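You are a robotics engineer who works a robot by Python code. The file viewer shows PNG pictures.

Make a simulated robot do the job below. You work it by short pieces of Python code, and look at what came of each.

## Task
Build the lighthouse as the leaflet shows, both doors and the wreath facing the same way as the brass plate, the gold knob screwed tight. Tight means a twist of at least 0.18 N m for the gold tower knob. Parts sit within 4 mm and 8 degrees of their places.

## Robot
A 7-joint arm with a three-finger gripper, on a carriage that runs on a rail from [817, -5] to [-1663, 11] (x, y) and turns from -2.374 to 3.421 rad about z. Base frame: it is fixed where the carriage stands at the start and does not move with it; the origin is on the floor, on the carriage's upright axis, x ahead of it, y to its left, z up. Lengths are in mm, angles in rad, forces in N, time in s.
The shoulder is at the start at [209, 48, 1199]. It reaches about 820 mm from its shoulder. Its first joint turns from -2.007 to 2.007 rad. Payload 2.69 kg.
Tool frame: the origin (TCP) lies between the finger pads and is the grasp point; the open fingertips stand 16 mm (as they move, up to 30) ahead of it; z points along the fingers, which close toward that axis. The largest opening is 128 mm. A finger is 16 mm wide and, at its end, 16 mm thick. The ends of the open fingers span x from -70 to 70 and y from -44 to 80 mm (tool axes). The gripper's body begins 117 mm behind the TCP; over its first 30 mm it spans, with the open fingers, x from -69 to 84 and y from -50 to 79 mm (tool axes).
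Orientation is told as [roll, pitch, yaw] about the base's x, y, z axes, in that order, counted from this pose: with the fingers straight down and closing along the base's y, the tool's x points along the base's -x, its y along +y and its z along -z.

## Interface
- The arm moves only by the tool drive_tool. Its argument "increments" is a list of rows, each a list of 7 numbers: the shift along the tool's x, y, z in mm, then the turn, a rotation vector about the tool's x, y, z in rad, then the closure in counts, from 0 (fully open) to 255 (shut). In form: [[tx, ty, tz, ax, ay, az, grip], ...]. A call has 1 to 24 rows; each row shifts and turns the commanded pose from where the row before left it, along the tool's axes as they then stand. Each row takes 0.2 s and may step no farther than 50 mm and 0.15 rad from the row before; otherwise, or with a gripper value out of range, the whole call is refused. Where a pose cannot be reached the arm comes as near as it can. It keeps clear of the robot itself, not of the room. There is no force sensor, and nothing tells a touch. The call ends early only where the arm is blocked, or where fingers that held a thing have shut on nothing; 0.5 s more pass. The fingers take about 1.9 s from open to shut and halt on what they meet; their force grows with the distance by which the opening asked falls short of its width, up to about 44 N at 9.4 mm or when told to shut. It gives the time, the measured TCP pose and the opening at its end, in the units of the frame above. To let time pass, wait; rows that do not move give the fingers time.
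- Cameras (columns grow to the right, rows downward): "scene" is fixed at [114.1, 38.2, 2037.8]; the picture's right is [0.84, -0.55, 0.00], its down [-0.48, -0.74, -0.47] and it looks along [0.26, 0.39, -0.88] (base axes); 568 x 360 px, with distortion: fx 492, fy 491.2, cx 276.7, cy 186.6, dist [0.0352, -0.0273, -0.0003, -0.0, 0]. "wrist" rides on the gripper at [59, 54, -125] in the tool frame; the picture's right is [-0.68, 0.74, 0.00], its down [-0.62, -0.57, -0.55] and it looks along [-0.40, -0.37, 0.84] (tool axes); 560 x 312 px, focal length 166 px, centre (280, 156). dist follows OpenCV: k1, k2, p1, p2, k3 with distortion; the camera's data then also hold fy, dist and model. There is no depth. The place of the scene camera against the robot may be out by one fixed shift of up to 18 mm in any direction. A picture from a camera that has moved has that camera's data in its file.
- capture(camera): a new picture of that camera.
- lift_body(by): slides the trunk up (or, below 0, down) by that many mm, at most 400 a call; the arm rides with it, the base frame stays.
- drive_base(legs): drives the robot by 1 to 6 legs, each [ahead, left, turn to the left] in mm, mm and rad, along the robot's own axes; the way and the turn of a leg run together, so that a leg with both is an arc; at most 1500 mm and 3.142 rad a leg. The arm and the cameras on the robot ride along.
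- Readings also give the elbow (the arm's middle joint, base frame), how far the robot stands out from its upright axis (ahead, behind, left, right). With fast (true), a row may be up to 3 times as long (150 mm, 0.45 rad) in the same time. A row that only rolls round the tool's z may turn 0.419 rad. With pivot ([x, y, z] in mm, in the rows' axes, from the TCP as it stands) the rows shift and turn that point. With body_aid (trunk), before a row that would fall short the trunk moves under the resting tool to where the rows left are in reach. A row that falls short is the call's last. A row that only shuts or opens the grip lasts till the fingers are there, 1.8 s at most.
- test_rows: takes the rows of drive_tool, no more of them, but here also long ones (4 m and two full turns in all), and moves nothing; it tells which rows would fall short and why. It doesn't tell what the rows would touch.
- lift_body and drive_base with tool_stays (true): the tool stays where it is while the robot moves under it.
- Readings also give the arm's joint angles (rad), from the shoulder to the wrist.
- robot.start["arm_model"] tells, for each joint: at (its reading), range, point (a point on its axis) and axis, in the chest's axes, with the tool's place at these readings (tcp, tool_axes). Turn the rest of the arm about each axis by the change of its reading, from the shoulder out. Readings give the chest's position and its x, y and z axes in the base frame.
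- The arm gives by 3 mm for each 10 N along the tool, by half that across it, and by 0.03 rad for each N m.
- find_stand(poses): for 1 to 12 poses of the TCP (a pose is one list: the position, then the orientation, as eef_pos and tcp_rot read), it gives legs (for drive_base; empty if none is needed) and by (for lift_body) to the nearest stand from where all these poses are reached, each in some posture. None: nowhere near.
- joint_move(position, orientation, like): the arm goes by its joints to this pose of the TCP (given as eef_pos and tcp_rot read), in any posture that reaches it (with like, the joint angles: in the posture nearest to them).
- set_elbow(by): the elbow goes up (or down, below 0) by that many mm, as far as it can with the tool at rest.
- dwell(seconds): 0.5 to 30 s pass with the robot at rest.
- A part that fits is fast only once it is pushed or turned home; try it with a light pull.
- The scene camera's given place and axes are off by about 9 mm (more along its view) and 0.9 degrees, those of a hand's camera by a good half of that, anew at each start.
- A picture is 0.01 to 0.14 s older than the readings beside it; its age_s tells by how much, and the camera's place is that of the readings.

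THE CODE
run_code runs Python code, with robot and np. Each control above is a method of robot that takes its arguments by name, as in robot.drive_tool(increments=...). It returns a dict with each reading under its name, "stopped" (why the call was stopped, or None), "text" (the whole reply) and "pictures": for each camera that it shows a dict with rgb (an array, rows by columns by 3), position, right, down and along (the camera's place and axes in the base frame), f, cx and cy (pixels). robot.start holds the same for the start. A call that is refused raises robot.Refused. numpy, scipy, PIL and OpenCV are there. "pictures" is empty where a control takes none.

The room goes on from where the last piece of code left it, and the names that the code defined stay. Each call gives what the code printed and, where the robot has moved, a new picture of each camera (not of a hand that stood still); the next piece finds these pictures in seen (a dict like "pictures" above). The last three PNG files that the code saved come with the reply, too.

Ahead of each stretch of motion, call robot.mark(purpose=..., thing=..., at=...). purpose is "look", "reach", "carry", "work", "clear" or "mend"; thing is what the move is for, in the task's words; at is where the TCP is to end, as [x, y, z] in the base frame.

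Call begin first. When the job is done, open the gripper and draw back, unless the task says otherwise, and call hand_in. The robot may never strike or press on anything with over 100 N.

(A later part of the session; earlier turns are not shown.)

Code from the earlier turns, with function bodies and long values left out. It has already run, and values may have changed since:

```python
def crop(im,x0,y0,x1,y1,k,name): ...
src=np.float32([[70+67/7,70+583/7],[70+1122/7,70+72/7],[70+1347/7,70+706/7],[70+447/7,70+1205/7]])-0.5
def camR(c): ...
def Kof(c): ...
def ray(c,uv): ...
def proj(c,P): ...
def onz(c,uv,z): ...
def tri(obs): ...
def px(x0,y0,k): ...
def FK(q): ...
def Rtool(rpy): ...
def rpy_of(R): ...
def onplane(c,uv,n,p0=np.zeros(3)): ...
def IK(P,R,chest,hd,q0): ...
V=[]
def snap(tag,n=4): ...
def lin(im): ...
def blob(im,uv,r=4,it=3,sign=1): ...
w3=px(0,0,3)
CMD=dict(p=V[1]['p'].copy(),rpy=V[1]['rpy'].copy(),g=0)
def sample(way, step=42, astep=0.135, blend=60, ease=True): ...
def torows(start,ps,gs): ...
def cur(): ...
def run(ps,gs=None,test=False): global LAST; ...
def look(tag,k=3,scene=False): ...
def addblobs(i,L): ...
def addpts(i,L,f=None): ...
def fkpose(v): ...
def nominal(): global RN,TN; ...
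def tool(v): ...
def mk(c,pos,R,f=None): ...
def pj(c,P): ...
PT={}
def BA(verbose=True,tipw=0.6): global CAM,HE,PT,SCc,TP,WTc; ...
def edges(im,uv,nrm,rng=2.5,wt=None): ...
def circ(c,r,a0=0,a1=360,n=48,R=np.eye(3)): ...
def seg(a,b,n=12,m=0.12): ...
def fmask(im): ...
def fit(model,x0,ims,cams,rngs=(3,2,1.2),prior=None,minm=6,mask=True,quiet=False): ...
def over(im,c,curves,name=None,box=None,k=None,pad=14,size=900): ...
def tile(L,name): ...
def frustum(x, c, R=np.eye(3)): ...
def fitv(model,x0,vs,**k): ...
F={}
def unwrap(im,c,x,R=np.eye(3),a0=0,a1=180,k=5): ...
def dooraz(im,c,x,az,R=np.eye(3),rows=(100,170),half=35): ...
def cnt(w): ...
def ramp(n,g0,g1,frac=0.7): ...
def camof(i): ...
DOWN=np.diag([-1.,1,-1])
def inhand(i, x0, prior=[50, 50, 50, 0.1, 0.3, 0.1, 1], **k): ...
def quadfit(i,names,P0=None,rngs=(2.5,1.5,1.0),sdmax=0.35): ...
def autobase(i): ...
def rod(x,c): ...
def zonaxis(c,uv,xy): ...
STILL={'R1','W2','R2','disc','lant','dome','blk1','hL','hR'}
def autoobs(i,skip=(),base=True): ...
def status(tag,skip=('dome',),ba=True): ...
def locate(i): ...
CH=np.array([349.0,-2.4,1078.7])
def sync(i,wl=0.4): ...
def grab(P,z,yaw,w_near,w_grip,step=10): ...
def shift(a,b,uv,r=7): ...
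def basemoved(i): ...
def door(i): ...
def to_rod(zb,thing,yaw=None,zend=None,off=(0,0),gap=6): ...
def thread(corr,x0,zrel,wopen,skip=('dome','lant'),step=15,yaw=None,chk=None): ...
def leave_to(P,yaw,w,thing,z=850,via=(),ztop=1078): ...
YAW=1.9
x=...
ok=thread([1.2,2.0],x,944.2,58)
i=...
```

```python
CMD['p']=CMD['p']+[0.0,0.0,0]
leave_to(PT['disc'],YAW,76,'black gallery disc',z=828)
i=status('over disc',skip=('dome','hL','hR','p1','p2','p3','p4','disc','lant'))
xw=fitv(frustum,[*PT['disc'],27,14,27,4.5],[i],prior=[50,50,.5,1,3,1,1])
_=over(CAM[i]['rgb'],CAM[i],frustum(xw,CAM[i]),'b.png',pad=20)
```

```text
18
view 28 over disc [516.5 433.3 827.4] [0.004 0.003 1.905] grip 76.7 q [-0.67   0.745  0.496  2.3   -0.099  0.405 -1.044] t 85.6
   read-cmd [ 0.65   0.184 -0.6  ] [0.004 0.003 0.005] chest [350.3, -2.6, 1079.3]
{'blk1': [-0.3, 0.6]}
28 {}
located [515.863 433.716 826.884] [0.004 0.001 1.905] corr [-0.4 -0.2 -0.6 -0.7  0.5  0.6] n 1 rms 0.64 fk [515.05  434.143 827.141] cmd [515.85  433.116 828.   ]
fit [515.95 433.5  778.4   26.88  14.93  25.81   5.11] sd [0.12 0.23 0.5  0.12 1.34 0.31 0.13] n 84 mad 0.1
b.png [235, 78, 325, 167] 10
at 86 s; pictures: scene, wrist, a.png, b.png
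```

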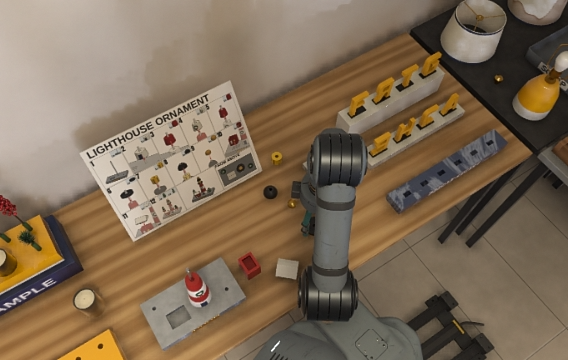

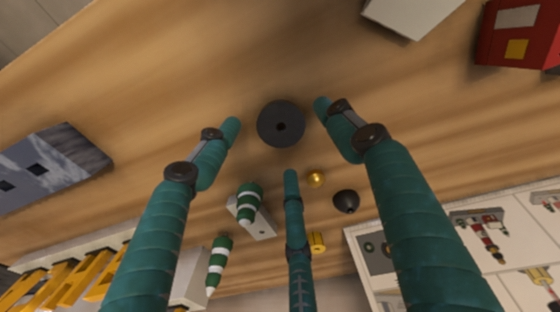

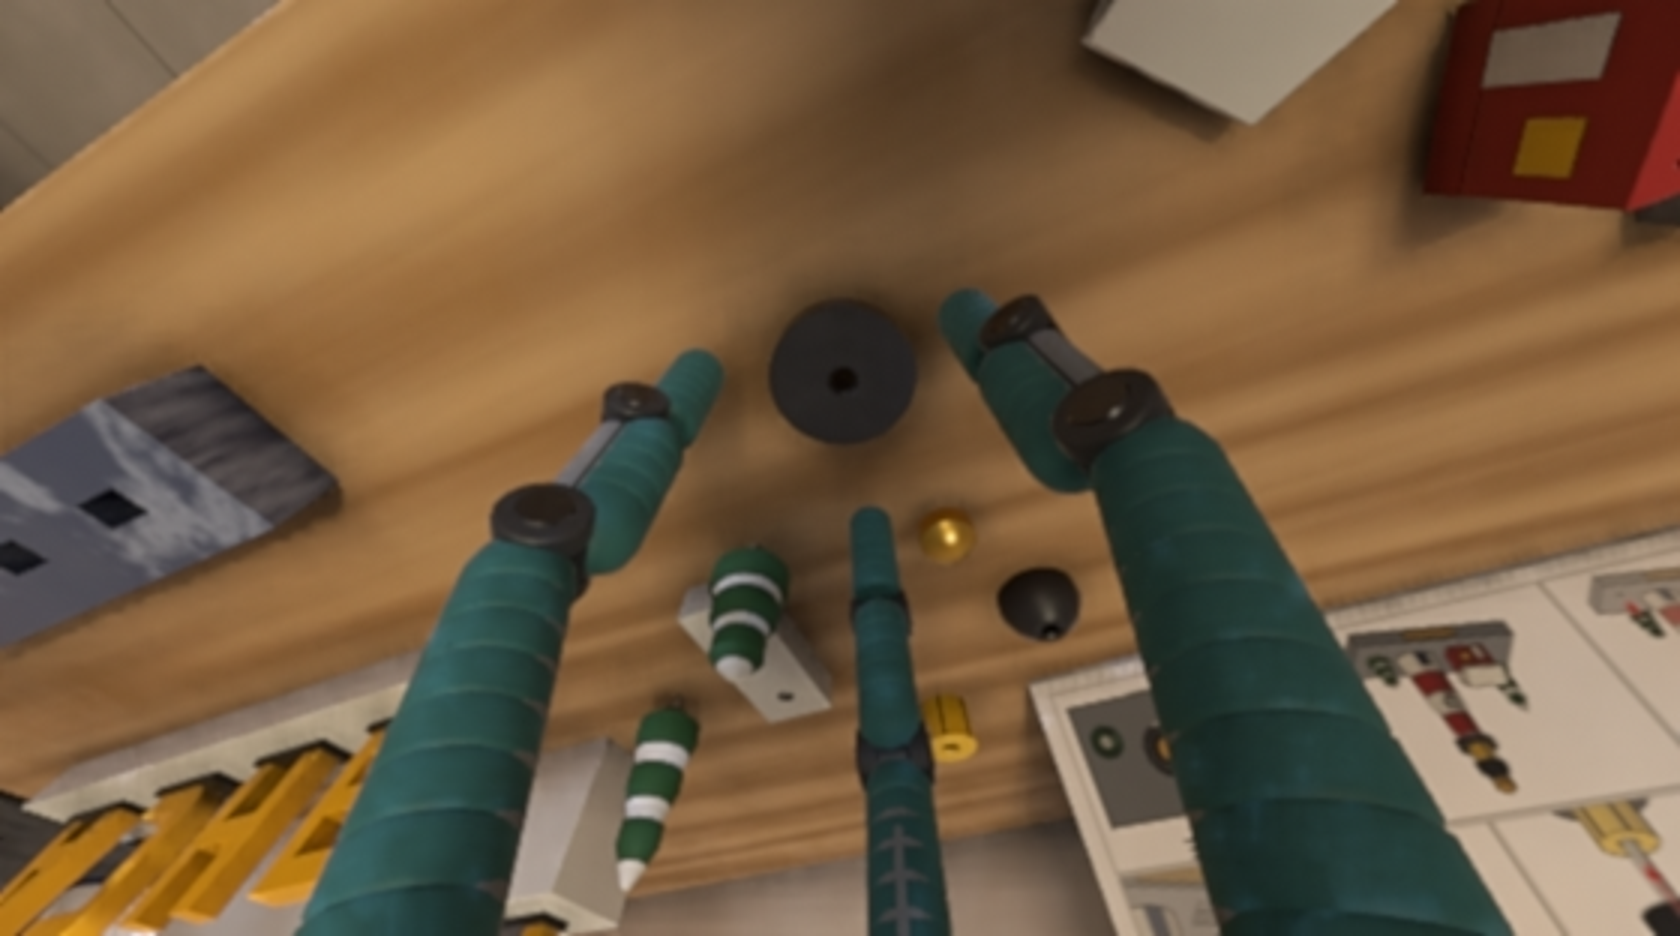

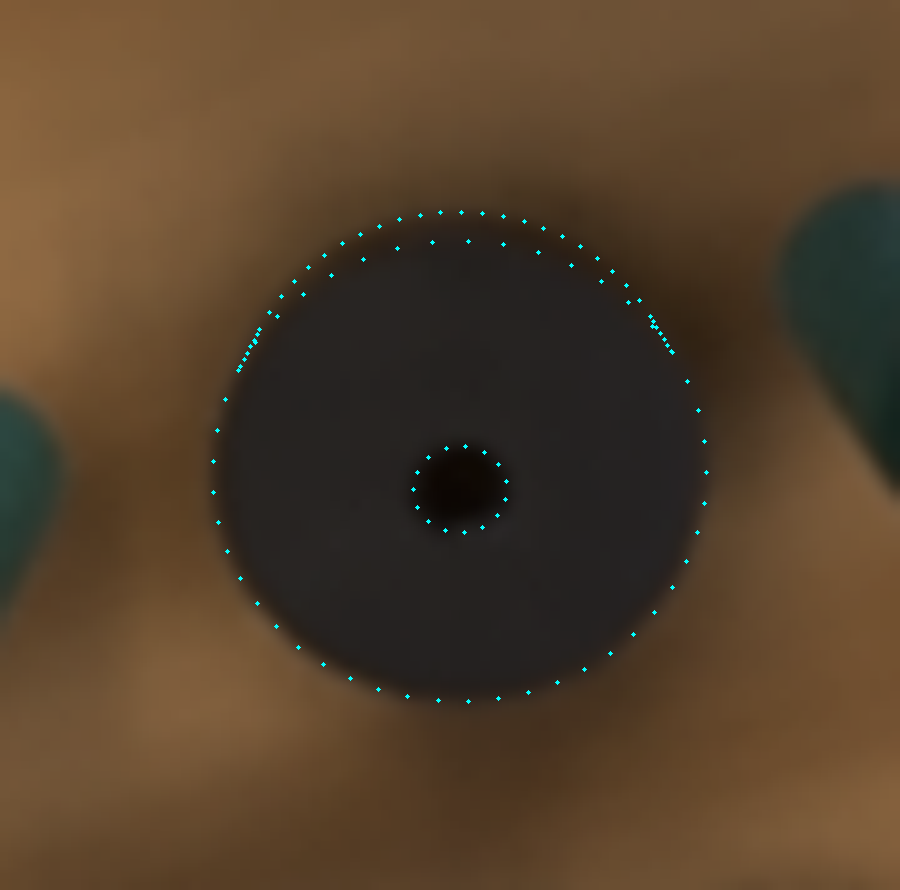

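```python
grab([516.0,433.0],797,YAW,63,47,step=8)
STILL.discard('disc')
i=status('disc gripped',ba=False);x=inhand(i,[0,0,18,26.9,14,26.5,5],prior=[.3,.3,50,1,2,1,1])
_=over(V[i]['w']['rgb'],WTc,frustum(x,WTc,DOWN),'b.png',pad=30)
zg=(fkpose(V[i])[0]+CH)[2];print('grip z',zg)
if 51<V[i]['g']<56 and abs(x[2]-18)<4:
    to_rod(zg-763.3,'black gallery disc',zend=968)
    i=status('disc over rod',skip=('dome','lant'));x=inhand(i,x)
```

```text
view 29 disc gripped [515.6 432.7 797.4] [0.004 0.003 1.905] grip 52.5 q [-0.682  0.764  0.602  2.309 -0.068  0.272 -1.014] t 88.3
   read-cmd [-0.4 -0.3  0.4] [0.004 0.003 0.005] chest [350.2, -2.5, 1079.3]
fit [ 0.07 -0.08 17.99 26.98 11.73 26.58  4.81] sd [0.25 0.23 0.65 0.17 1.67 0.48 0.17] n 67 mad 0.1
b.png [222, 77, 339, 192] 7
grip z 796.6078432792697
18
view 30 disc over rod [ 149.5  428.6 1044.1] [-0.002  0.001  1.902] grip 52.5 q [-1.319  0.374  0.093  1.785 -0.438  1.503 -0.353] t 92.4
   read-cmd [-1.1   -1.3   -2.208] [-0.002  0.001  0.002] chest [350.2, -2.4, 1079.4]
{'blk1': [-0.7, 0.2], 'hR': [-1.3, 0.0]}
30 {'b1': [-1.9, -0.4], 'b3': [-1.3, 0.0], 'b4': [-2.1, 0.4], 'p1': [-1.4, -0.2], 'p2': [-1.7, -0.0], 'p3': [-1.7, 0.1], 'p4': [-1.7, 0.1]}
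located [ 148.461  429.793 1044.741] [-0.    -0.001  1.902] corr [-2.2  0.7  0.6  1.2  2.3 -1. ] n 9 rms 1.15 fk [ 149.131  428.936 1044.343] cmd [ 150.6    429.9   1046.308]
fit [-0.29 -0.39 18.66 26.96 11.75 26.59  5.04] sd [0.21 0.2  0.51 0.1  0.28 0.1  0.18] n 56 mad 0.08
at 92 s; pictures: scene, wrist, b.png, a.png
```

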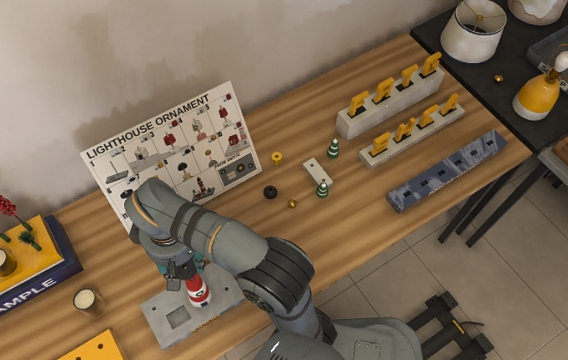

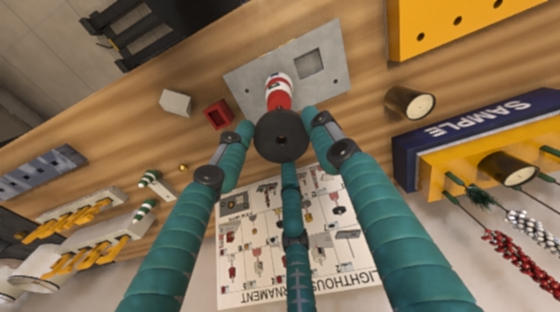

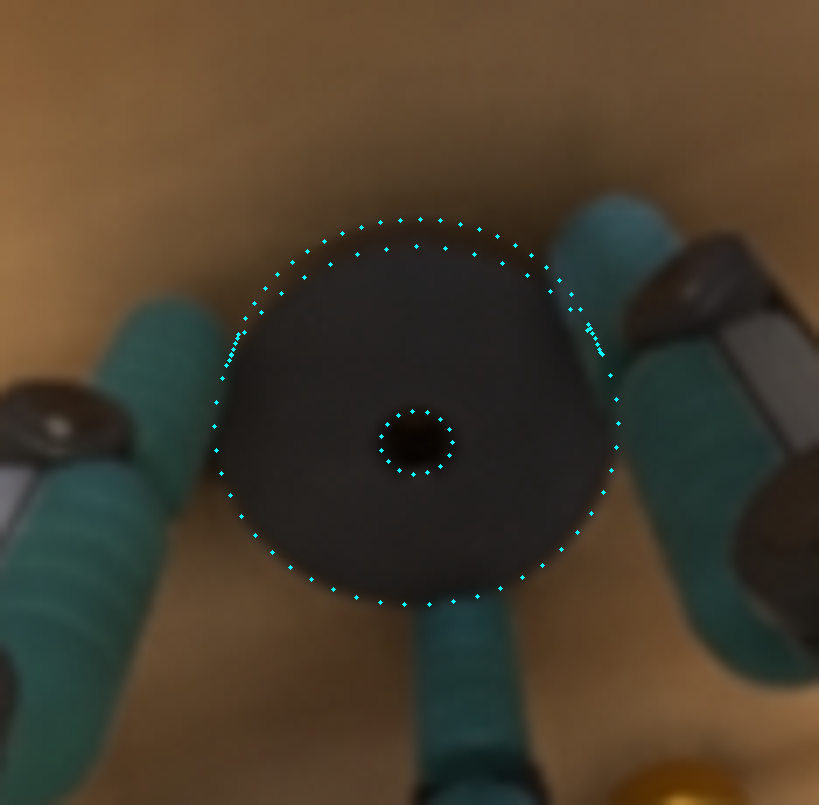

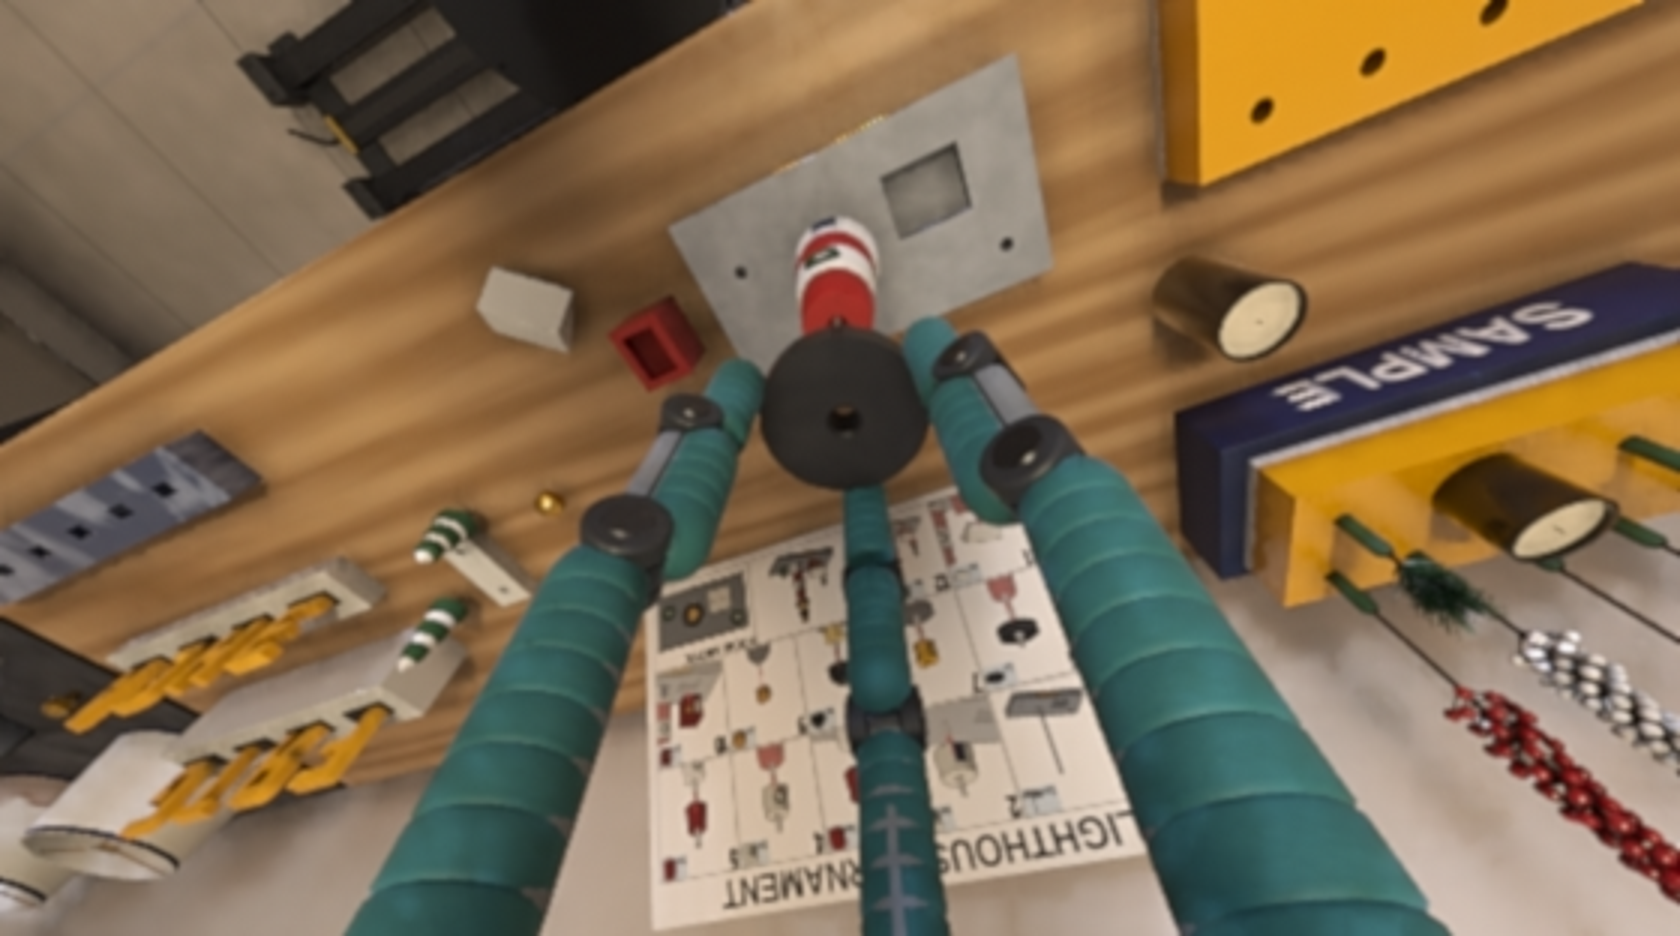

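```python
ok=thread([1.7,0.3],x,966.8,72)
if ok:
    i=status('disc released',skip=('dome','lant'))
    xw=fitv(frustum,[150.8,430,947,26.95,12,26.6,5],[i],prior=[50,50,50,.1,1,.1,1])
    _=over(CAM[i]['rgb'],CAM[i],frustum(xw,CAM[i]),'a.png',pad=40)
F['lant']=fitv(frustum,[*PT['lant'],15,28,15,4.5],['S',1,12,23,28])
tile([over(CAM[j]['rgb'],CAM[j],frustum(F['lant'],CAM[j]),size=450,pad=6) for j in (1,23,28)],'b.png')
print('leaflet corner',onz(CAM[28],w3(1028,686),764),onz(CAM[1],w3(935,210),764),tri([(SCc,src[1]),(CAM[9],w3(355,852)),(CAM[8],w3(663,848))]))
```

```text
view 31 on tip [ 151.6  429.9 1029.1] [0.    0.003 1.902] grip 52.5 q [-1.319  0.386  0.105  1.838 -0.407  1.424 -0.335] t 93.8
   read-cmd [-0.7   -0.3   -1.208] [0.    0.003 0.002] chest [350.2, -2.7, 1079.4]
{'blk1': [-0.1, 0.7], 'hR': [0.0, 0.6], 'hL': [0.1, 0.3]}
31 {'b1': [-0.2, 0.0], 'b3': [0.1, 0.4], 'b4': [-0.1, 1.0], 'p1': [0.4, 0.5], 'p2': [-0.0, 0.1], 'p3': [-0.0, 0.6], 'p4': [0.1, 0.5]}
located [ 150.87   430.922 1029.2  ] [0.    0.003 1.903] corr [ 0.2 -0.5 -0.4 -1.2  1.6 -0.7] n 10 rms 0.73 fk [ 152.144  429.989 1028.544] cmd [ 152.3    430.2   1030.308]
fit [-0.26 -0.33 18.61 26.98 11.65 26.58  4.17] sd [0.21 0.21 0.53 0.1  0.33 0.1  0.36] n 61 mad 0.1
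dz -15.798597998023638 slip px 0.04253829457321019
view 32 disc released [152.8 429.4 966.4] [0.    0.001 1.902] grip 71.9 q [-1.344  0.421  0.182  2.019 -0.298  1.103 -0.236] t 96.6
   read-cmd [ 0.5 -0.8 -0.4] [0.    0.001 0.002] chest [350.2, -2.5, 1079.4]
{'hR': [-1.2, -0.1], 'hL': [-1.1, -0.2]}
32 {'b3': [-1.2, -0.1], 'b4': [-1.6, 0.2], 'p1': [-1.1, -0.2], 'p2': [-1.3, -0.2], 'p3': [-1.2, -0.0], 'p4': [-1.2, -0.0]}
located [151.183 430.424 966.576] [-0.     0.001  1.902] corr [-1.4  0.8  0.2  0.7  1.5  0. ] n 8 rms 0.83 fk [151.601 429.611 965.776] cmd [152.3 430.2 966.8]
fit [151.43 430.97 948.2   26.97  12.    26.58   5.73] sd [0.12 0.25 0.51 0.09 0.52 0.09 0.16] n 86 mad 0.1
a.png [212, 68, 349, 203] 6
fit [547.84 675.39 789.9   15.58  27.32  13.21   4.41] sd [0.09 0.12 0.12 0.07 0.36 0.24 0.12] n 450 mad 0.2
leaflet corner [493.008 673.323 764.   ] [491.139 665.996 764.   ] (array([ 493.14 ,  816.822, 1028.392]), [array([-0.13,  0.03]), array([ 0.2 , -0.03]), array([-0.28,  0.05])])
at 97 s; pictures: scene, wrist, a.png, b.png
```

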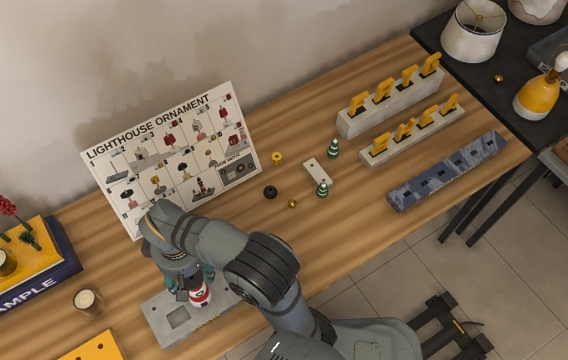

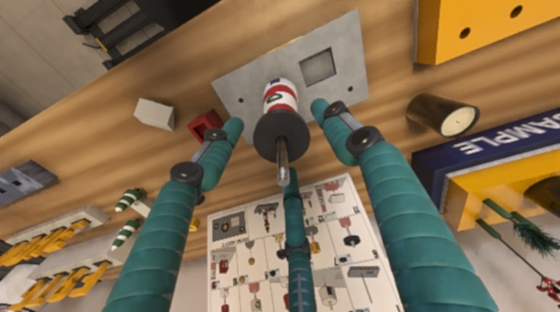

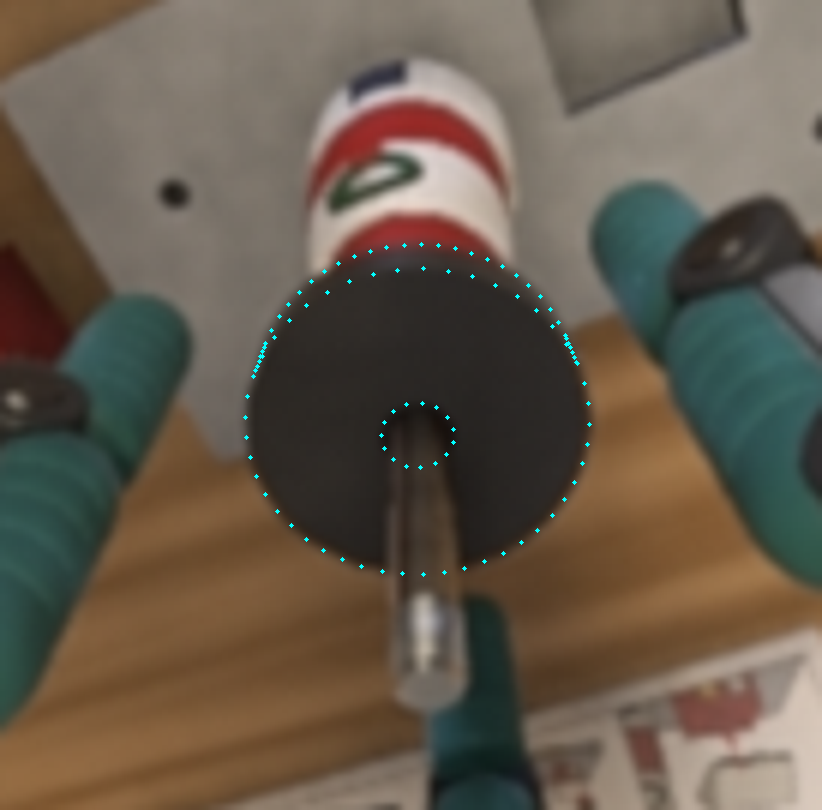

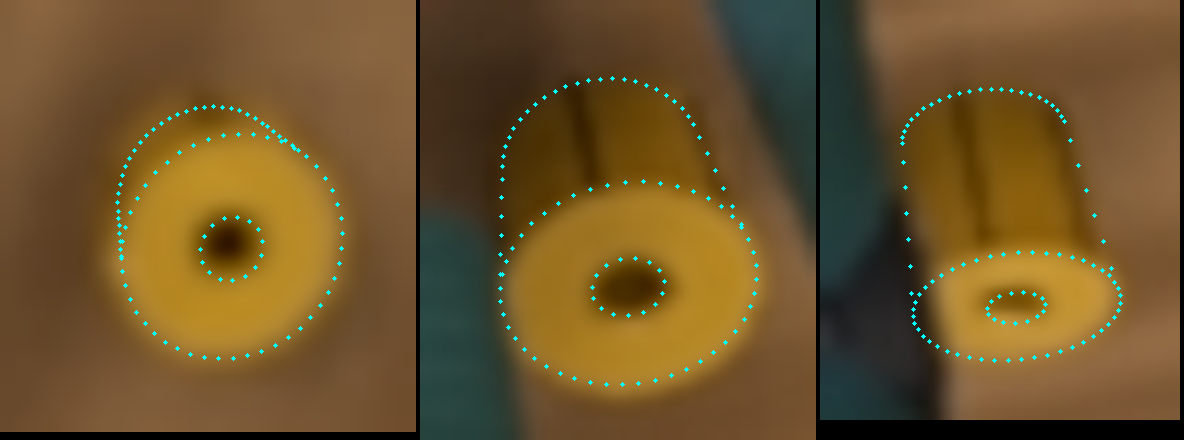

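```python
YAW=2.15
print(IK([547.5,674.5,917],Rtool([0,0,YAW]),CH,1.0417,V[-1]['q']))
leave_to([547.5,674.5],YAW,54,'yellow lantern',z=837)
i=status('over lantern',skip=('dome','hL','hR','p1','p2','p3','p4','b1','b2','b3','b4','lant'))
xw=fitv(frustum,[547.5,674.5,790,16,26,16,4.5],[i],prior=[50,50,.5,1,1,1,1])
_=over(CAM[i]['rgb'],CAM[i],frustum(xw,CAM[i]),'b.png',pad=20)
```

```text
(array([-0.451,  0.243,  0.983,  0.788, -0.492,  1.64 , -1.392]), np.float64(0.01379543552422438))
20
view 33 over lantern [549.4 674.9 837.4] [0.001 0.003 2.153] grip 55.8 q [-0.469  0.269  1.075  0.932 -0.38   1.342 -1.29 ] t 101.1
   read-cmd [1.9 0.4 0.4] [0.001 0.003 0.003] chest [350.2, -2.6, 1079.6]
{}
33 {}
located [548.708 674.026 837.207] [0.003 0.004 2.156] corr [0. 0. 0. 0. 0. 0.] n 0 rms 0.0 fk [549.045 674.133 837.78 ] cmd [547.5 674.5 837. ]
fit [547.68 676.16 789.99  15.65  30.97  13.95   3.86] sd [0.08 0.25 0.5  0.09 1.44 0.36 0.18] n 95 mad 0.13
b.png [247, 87, 316, 161] 12
at 101 s; pictures: scene, wrist, a.png, b.png
```

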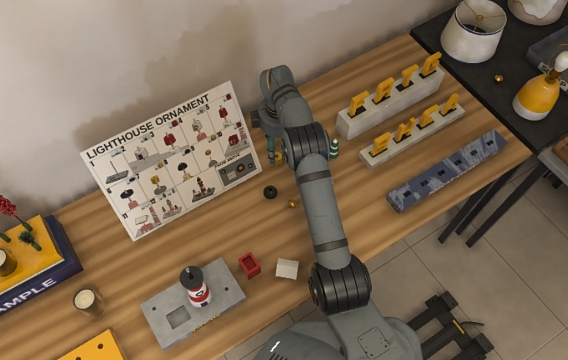

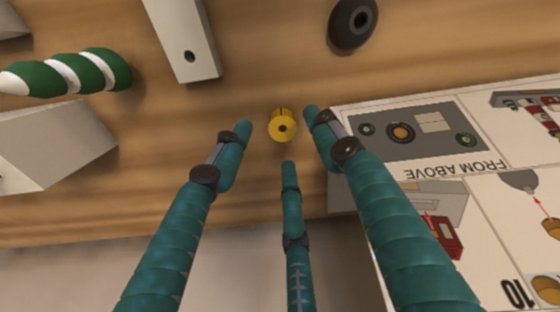

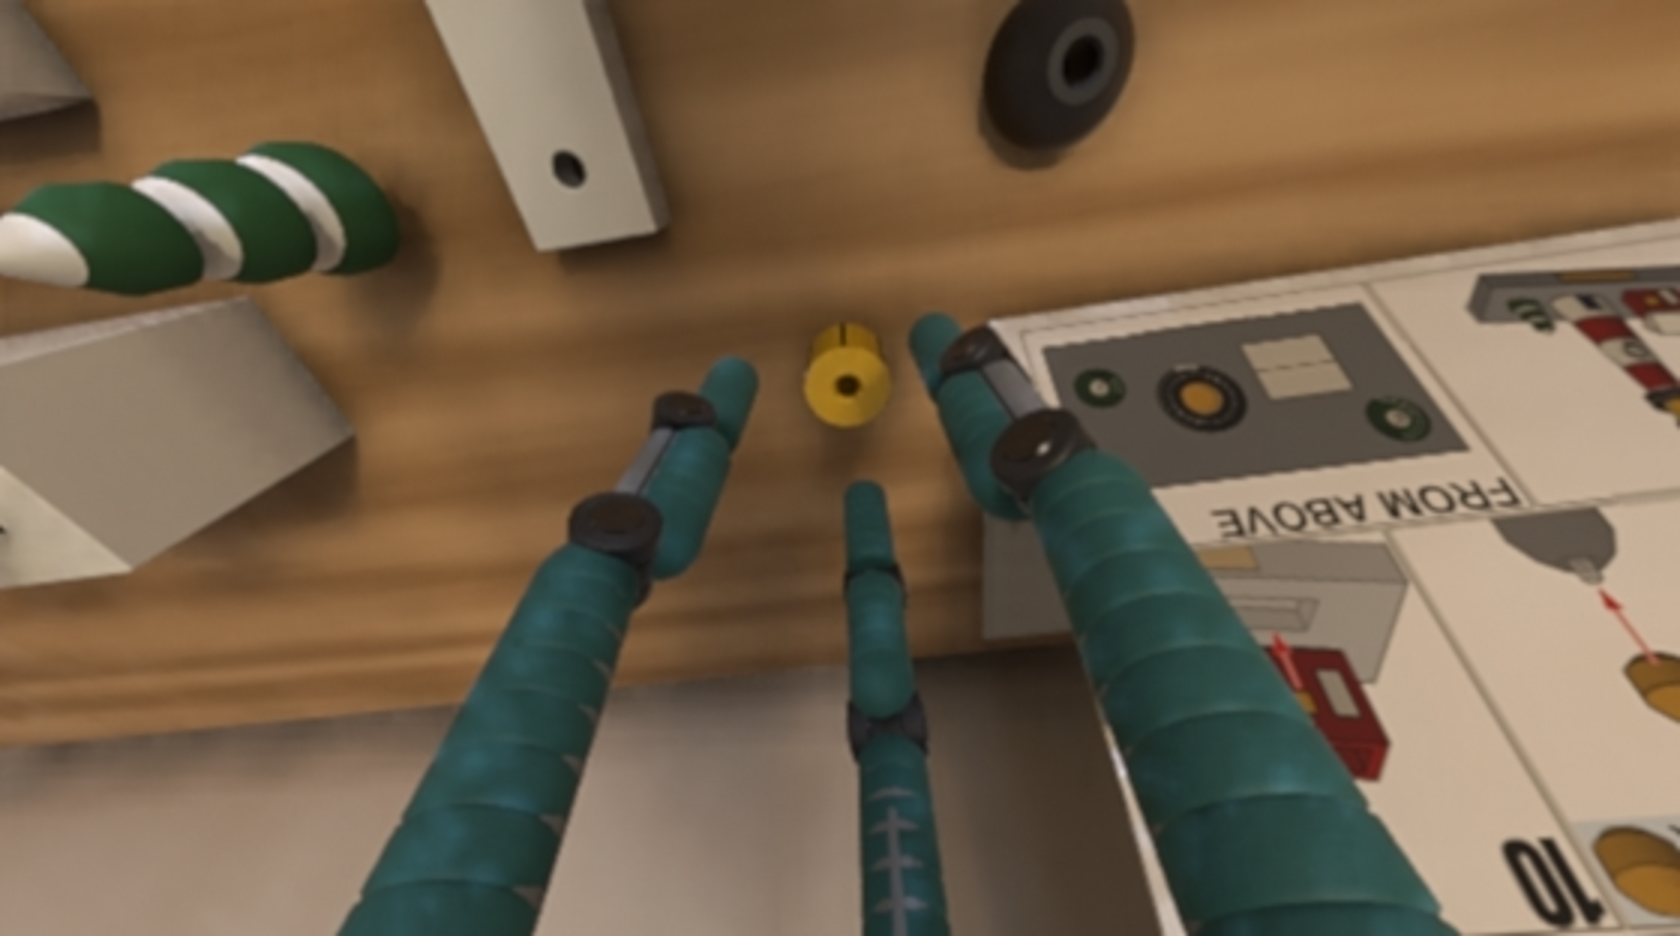

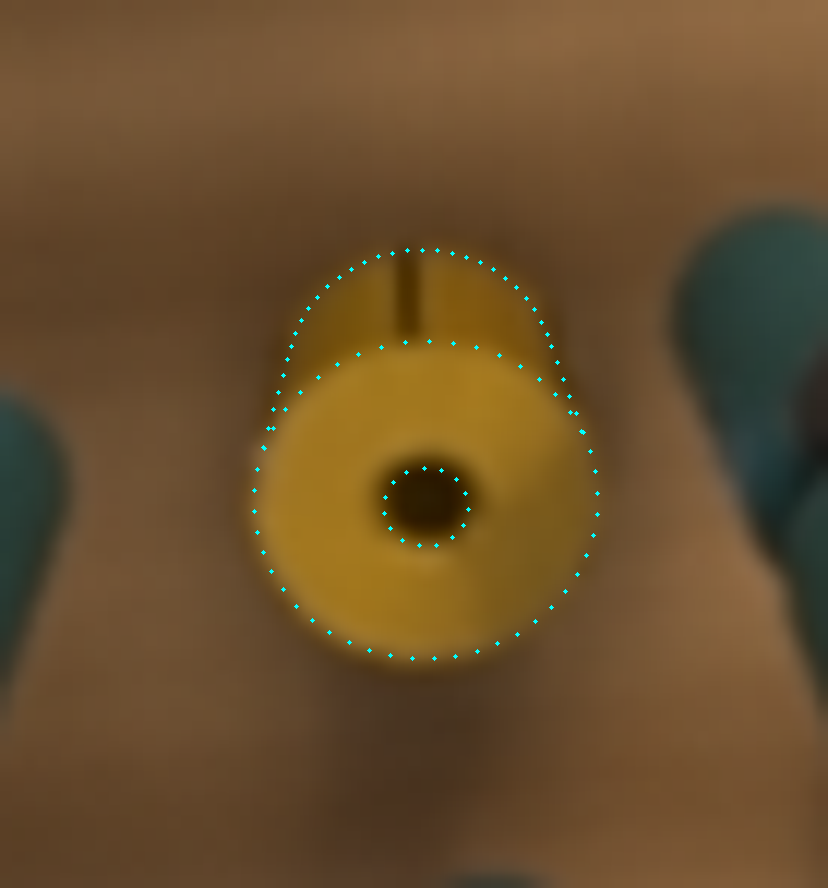

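```python
grab([546.6,676.0],801.5,YAW,41,25,step=9)
STILL.discard('lant')
i=status('lantern gripped',ba=False);x=inhand(i,[0,0,12,15.7,27,15.7,4.5],prior=[.3,.3,50,1,1,.3,1])
_=over(V[i]['w']['rgb'],WTc,frustum(x,WTc,DOWN),'b.png',pad=30)
zg=(fkpose(V[i])[0]+CH)[2];print('grip z',zg)
if 28<V[i]['g']<34 and abs(x[2]-12)<4:
    to_rod(zg-764,'yellow lantern',zend=987)
    i=status('lantern over rod',skip=('dome','lant'));x=inhand(i,x)
```

```text
view 34 lantern gripped [545.8 674.6 800.5] [0.001 0.003 2.153] grip 30.7 q [-0.482  0.279  1.145  0.944 -0.347  1.244 -1.251] t 103.7
   read-cmd [-0.8 -1.4 -1. ] [0.001 0.003 0.003] chest [350.2, -2.5, 1079.6]
fit [ 0.14 -0.19 11.51 15.62 29.56 14.56  4.87] sd [0.35 0.32 0.84 0.13 1.25 0.39 0.16] n 64 mad 0.12
b.png [233, 86, 328, 187] 8
grip z 800.3967189525863
20
view 35 lantern over rod [ 150.2  429.6 1047.3] [-0.002  0.002  2.153] grip 30.7 q [-1.281  0.318  0.084  1.787 -0.442  1.511 -0.588] t 108.0
   read-cmd [-0.4   -0.3   -2.097] [-0.002  0.002  0.003] chest [349.8, -1.9, 1078.9]
{'blk1': [-0.3, 0.9], 'hR': [-0.5, 1.0], 'hL': [-0.5, 0.7]}
35 {'b1': [-1.0, 0.7], 'b2': [-0.3, 0.9], 'b3': [-0.4, 1.1], 'b4': [-1.2, 1.4], 'p1': [-0.4, 1.1], 'p2': [-0.9, 1.0], 'p3': [-0.6, 1.2], 'p4': [-0.8, 1.3]}
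located [ 149.586  430.104 1047.762] [0.001 0.001 2.151] corr [-0.8 -1.2  0.  -1.8  2.2 -0.8] n 11 rms 0.87 fk [ 149.694  429.128 1046.516] cmd [ 150.6    429.9   1049.397]
fit [ 0.73  0.17 10.53 15.57 29.62 14.58  4.97] sd [0.35 0.33 0.88 0.11 0.3  0.11 0.13] n 56 mad 0.09
at 108 s; pictures: scene, wrist, b.png, a.png
```

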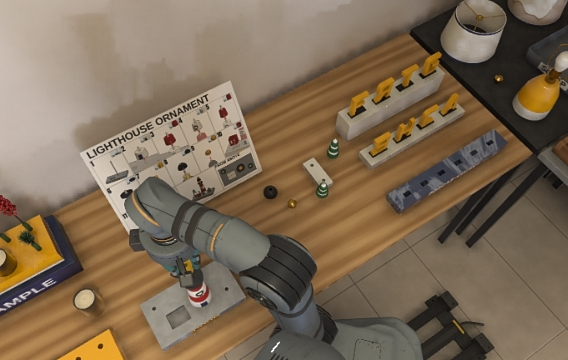

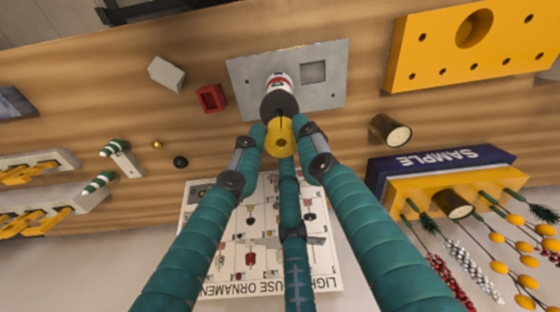

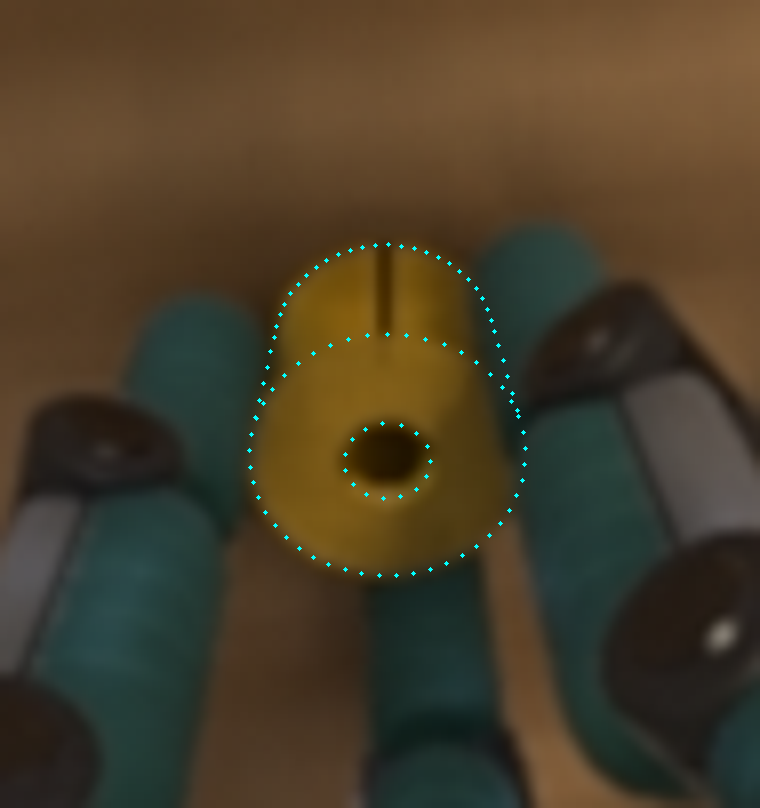

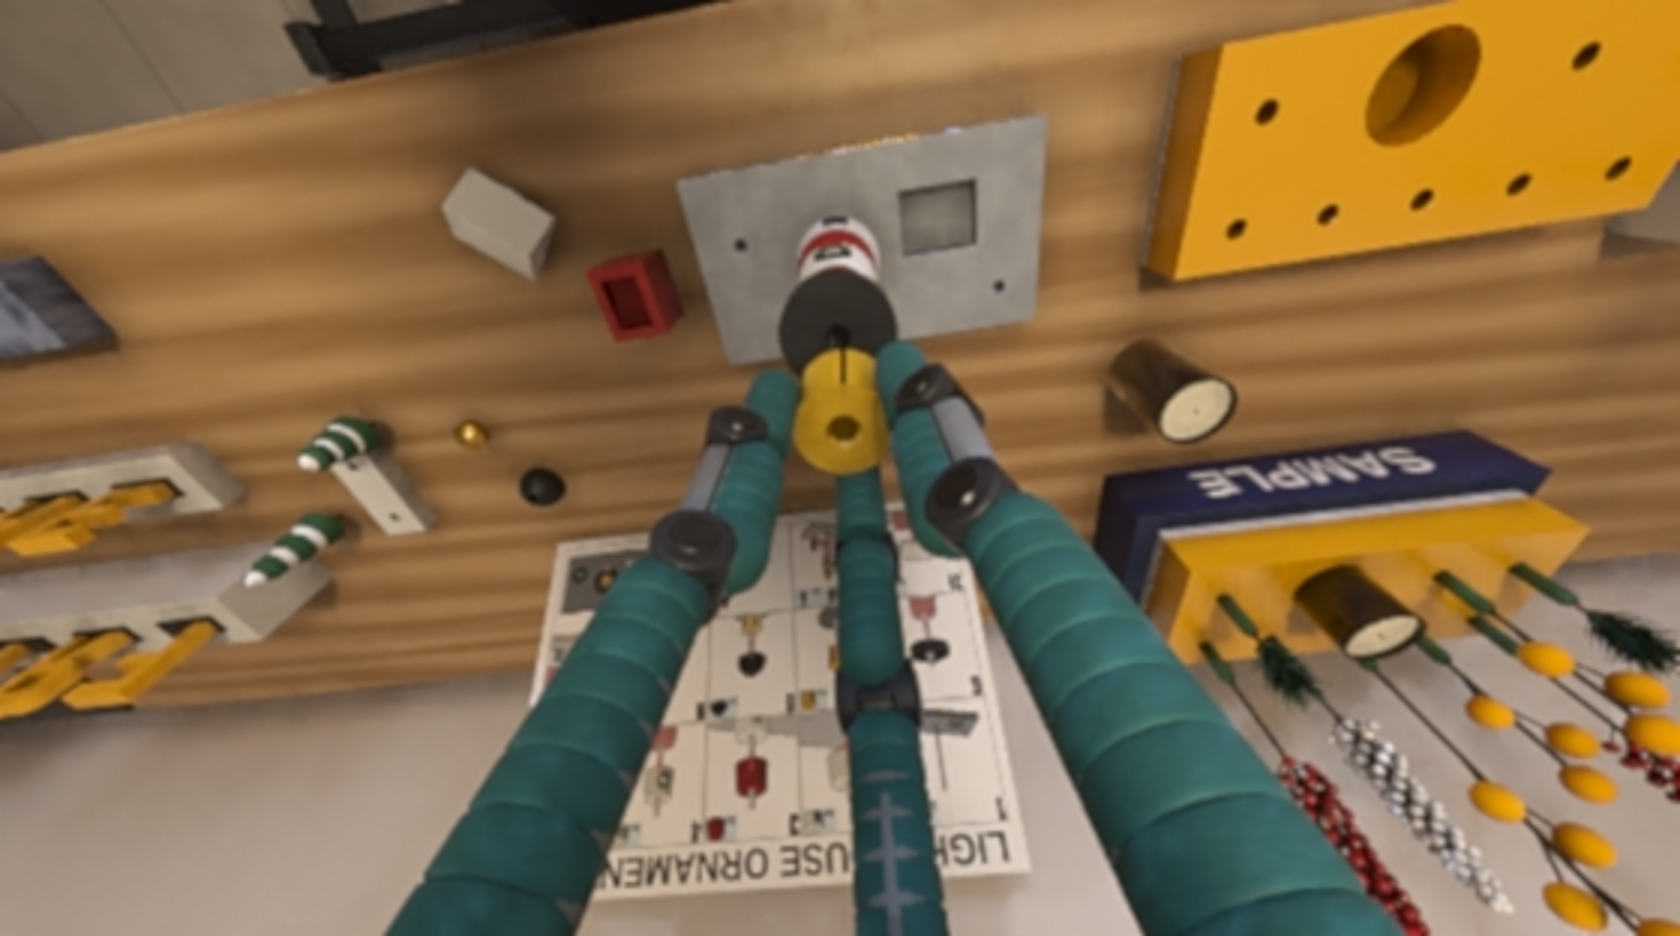

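```python
ok=thread([0.9,0.1],x,985.6,56,step=12)
if ok:
    i=status('lantern released',skip=('dome','lant'))
    xw=fitv(frustum,[150.8,430,974,15.7,26,15.7,5],[i],prior=[50,50,50,.1,1,.1,1])
    _=over(CAM[i]['rgb'],CAM[i],frustum(xw,CAM[i]),'a.png',pad=40)
def views_of(P,r,js,size=400,gain=1.0):
    L=[]
    for j in js:
        c=CAM[j];u=pj(c,P+r*np.vstack([np.eye(3),-np.eye(3)]))
        box=[int(max(0,u[:,0].min())),int(max(0,u[:,1].min())),int(min(560,u[:,0].max())),int(min(312,u[:,1].max()))]
        L.append(over(c['rgb']*gain,c,[np.array([P])],box=box,size=size))
    return L
tile(views_of(np.array([472.4,592.3,776]),30,[11,12,23,28],gain=1.6),'b.png')
tile(views_of(np.array([503,524,775]),20,[12,13,18,28],gain=1.3),'c.png')
```

```text
view 36 on tip [ 152.   429.3 1031.7] [-0.001  0.003  2.155] grip 30.7 q [-1.316  0.37   0.098  1.829 -0.415  1.44  -0.578] t 109.4
   read-cmd [ 0.5   -0.7   -1.697] [-0.001  0.003  0.005] chest [348.9, -1.1, 1076.9]
{'blk1': [-0.0, 0.1], 'hR': [-0.1, -0.2], 'hL': [-0.0, -0.4]}
36 {'b1': [-0.3, -0.3], 'b2': [0.1, -0.2], 'b3': [0.1, 0.1], 'b4': [-0.2, -0.2], 'p1': [0.3, -0.2], 'p2': [-0.1, -0.3], 'p3': [0.0, -0.2], 'p4': [0.1, -0.2]}
located [ 149.757  429.85  1033.126] [-0.002 -0.     2.153] corr [ 0.1  0.3  0.1  0.3  0.7 -0.8] n 11 rms 0.49 fk [ 149.58   428.798 1032.675] cmd [ 151.5    430.    1033.397]
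fit [ 0.84  0.27 10.14 15.51 29.69 14.62  4.98] sd [0.37 0.35 0.94 0.12 0.31 0.11 0.15] n 56 mad 0.11
dz -13.8415573385887 slip px 0.0771894126817276
NOT ON
at 109 s; pictures: scene, wrist, a.png, b.png, c.png
```

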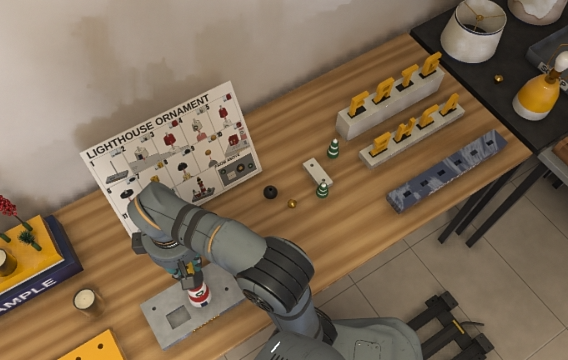

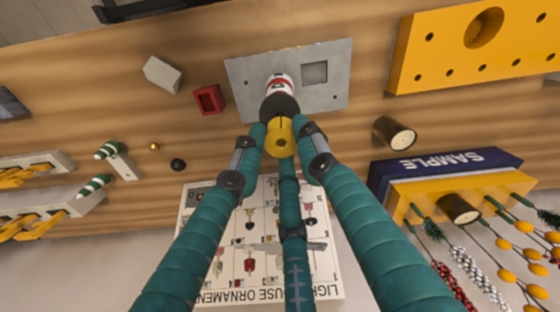

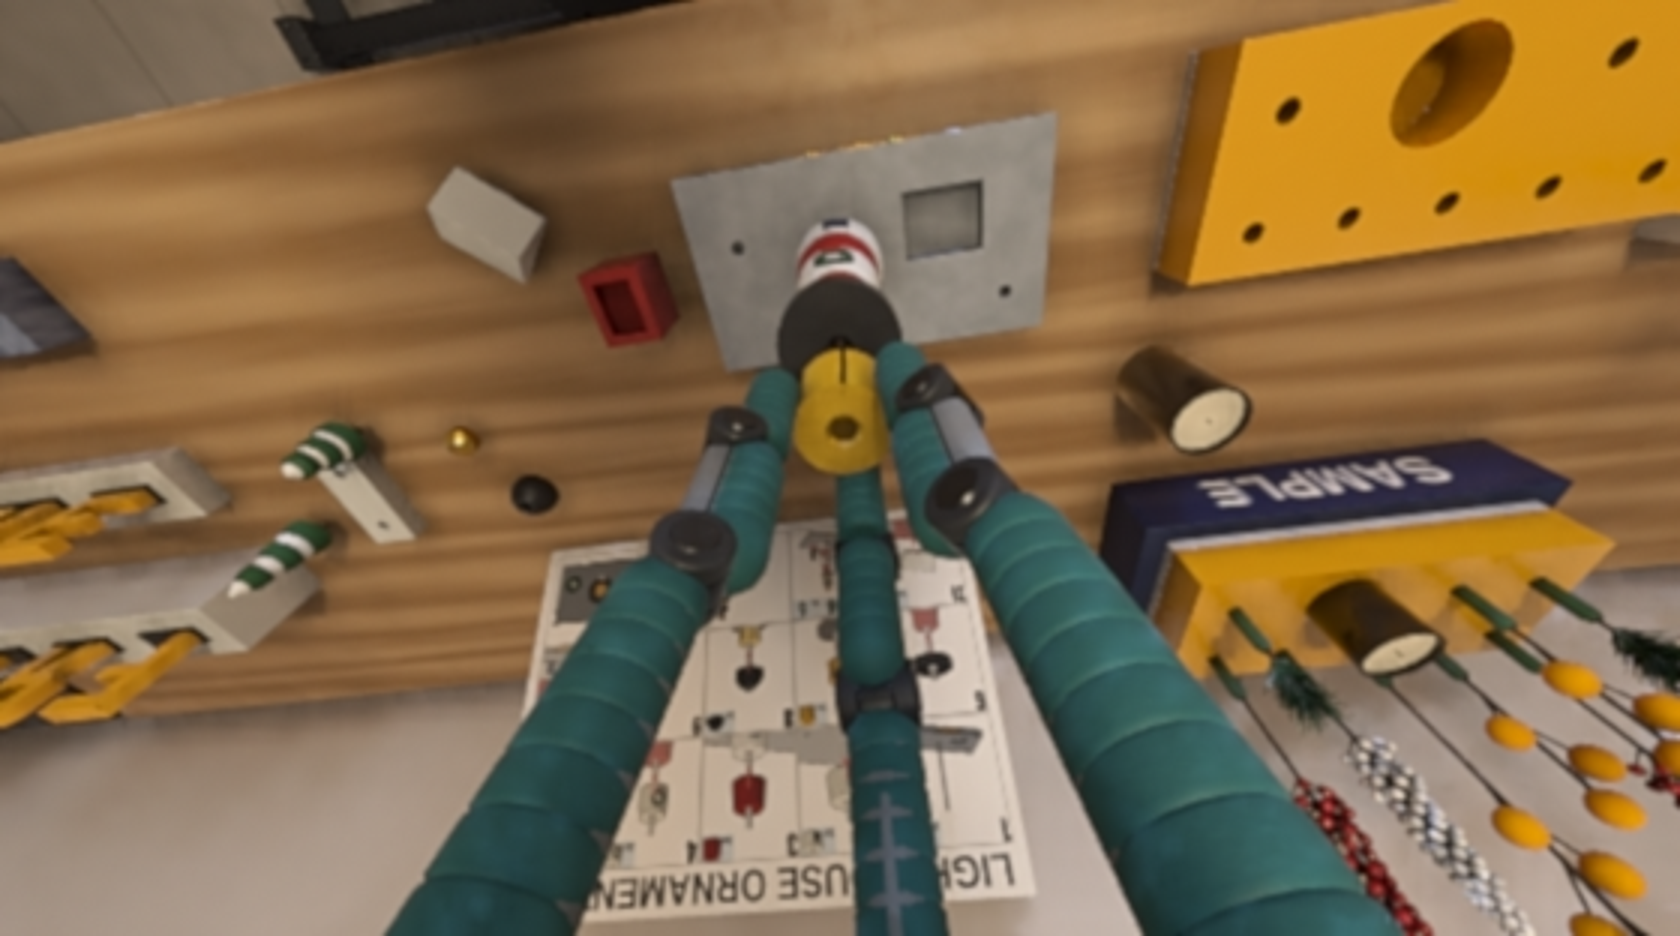

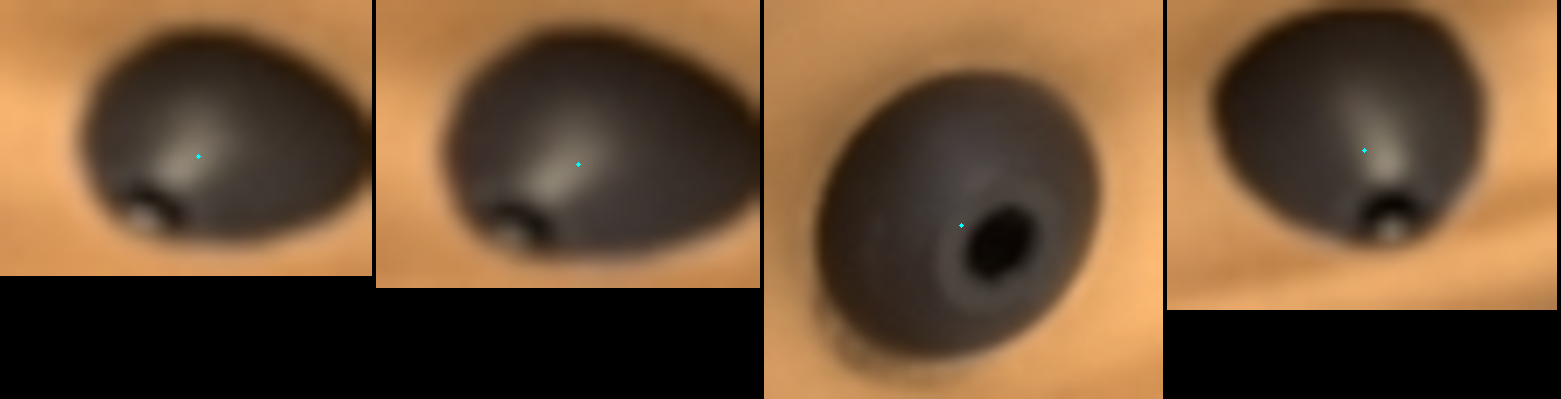

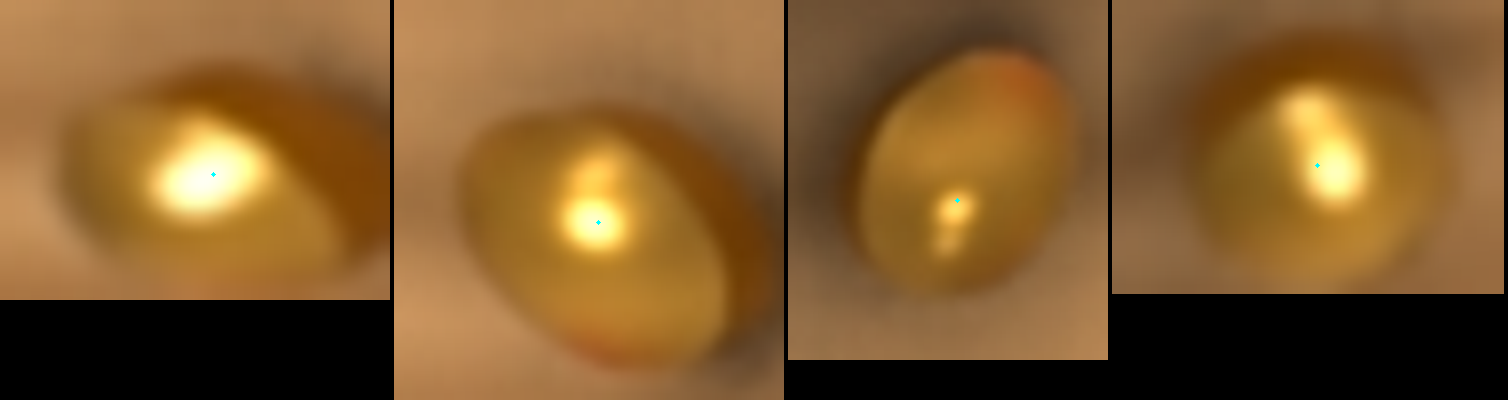

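```python
c=cur();t=c.copy();t[2]=985.6;t[0]+=0.3
ps=list(sample([c,t+[0,0,5,0,0,0]],step=12))+[t+[0,0,2,0,0,0],t];n=len(ps)
run(ps+[t,t,t],[CMD['g']]*(n+1)+[cnt(36),cnt(58)])
i=status('lantern released',skip=('dome','lant'))
xw=fitv(frustum,[150.8,430,974,15.7,26,15.7,5],[i],prior=[50,50,50,.1,1,.1,1])
_=over(CAM[i]['rgb'],CAM[i],frustum(xw,CAM[i]),'a.png',pad=40)
from scipy.spatial import ConvexHull
def revsil(C,prof,c,R=np.eye(3),n=60):
    # outline of a convex body of revolution; prof = [(r,z)...]
    a=np.linspace(0,2*np.pi,180,endpoint=False)
    P=np.array(C)+np.vstack([np.c_[r*np.cos(a),r*np.sin(a),0*a+z] for r,z in prof])@R.T
    u=pj(c,P);b_=np.linspace(0,2*np.pi,n,endpoint=False)
    return P[(u@np.array([np.cos(b_),np.sin(b_)])).argmax(0)]
def resamp(P,c,n=60):
    P=np.vstack([P,P[:1]]);u=pj(c,P);s_=np.r_[0,np.cumsum(np.linalg.norm(np.diff(u,axis=0),axis=1)+1e-9)]
    t=np.linspace(0,s_[-1],n,endpoint=False);return np.array([np.interp(t,s_,P[:,j]) for j in range(3)]).T
def domeprof(x): return [(x[3],0),(x[4],0.25*x[2]),(x[5],0.5*x[2]),(x[6],0.75*x[2]),(x[7],x[2])]
def domem(x,c): return [resamp(revsil([x[0],x[1],x[8]],domeprof(x),c),c)]
js=['S',1,11,12,23,28,33]
xd=fitv(domem,[472.4,592.3,25,21,20,17.5,14,8.5,764],js,prior=[3,3,3,2,2,2,2,2,1.5])
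tile([over(CAM[j]['rgb']*1.5,CAM[j],domem(xd,CAM[j]),size=400,pad=5) for j in (11,23,28,33)],'b.png')
```

```text
view 37 lantern released [151.8 429.1 984.9] [0.004 0.003 2.15 ] grip 57.8 q [-1.328  0.396  0.154  1.972 -0.325  1.197 -0.508] t 112.2
   read-cmd [ 0.  -0.9 -0.7] [0.004 0.003 0.   ] chest [349.0, -1.3, 1076.9]
{'blk1': [-0.5, 0.3], 'hR': [-0.5, -0.1], 'hL': [-0.6, -0.3]}
37 {'b3': [-0.3, 0.2], 'b4': [-1.0, -0.0], 'p1': [-0.5, -0.1], 'p2': [-1.0, -0.2], 'p3': [-0.4, -0.1], 'p4': [-0.9, 0.0]}
located [150.158 430.01  984.259] [0.005 0.003 2.15 ] corr [-0.5  0.2  0.4 -0.1  2.4 -0.6] n 9 rms 0.67 fk [150.521 429.301 984.059] cmd [151.8 430.  985.6]
fit [150.34 429.56 975.5   15.7   29.17  14.87   5.59] sd [0.1  0.61 1.04 0.1  0.76 0.23 0.11] n 91 mad 0.15
a.png [223, 76, 338, 198] 7
fit [472.04 593.46  22.7   20.17  20.15  19.16  14.     9.04 764.23] sd [0.06 0.08 0.73 0.11 0.08 0.17 2.   0.83 0.19] n 396 mad 0.18
at 112 s; pictures: scene, wrist, a.png, b.png
```

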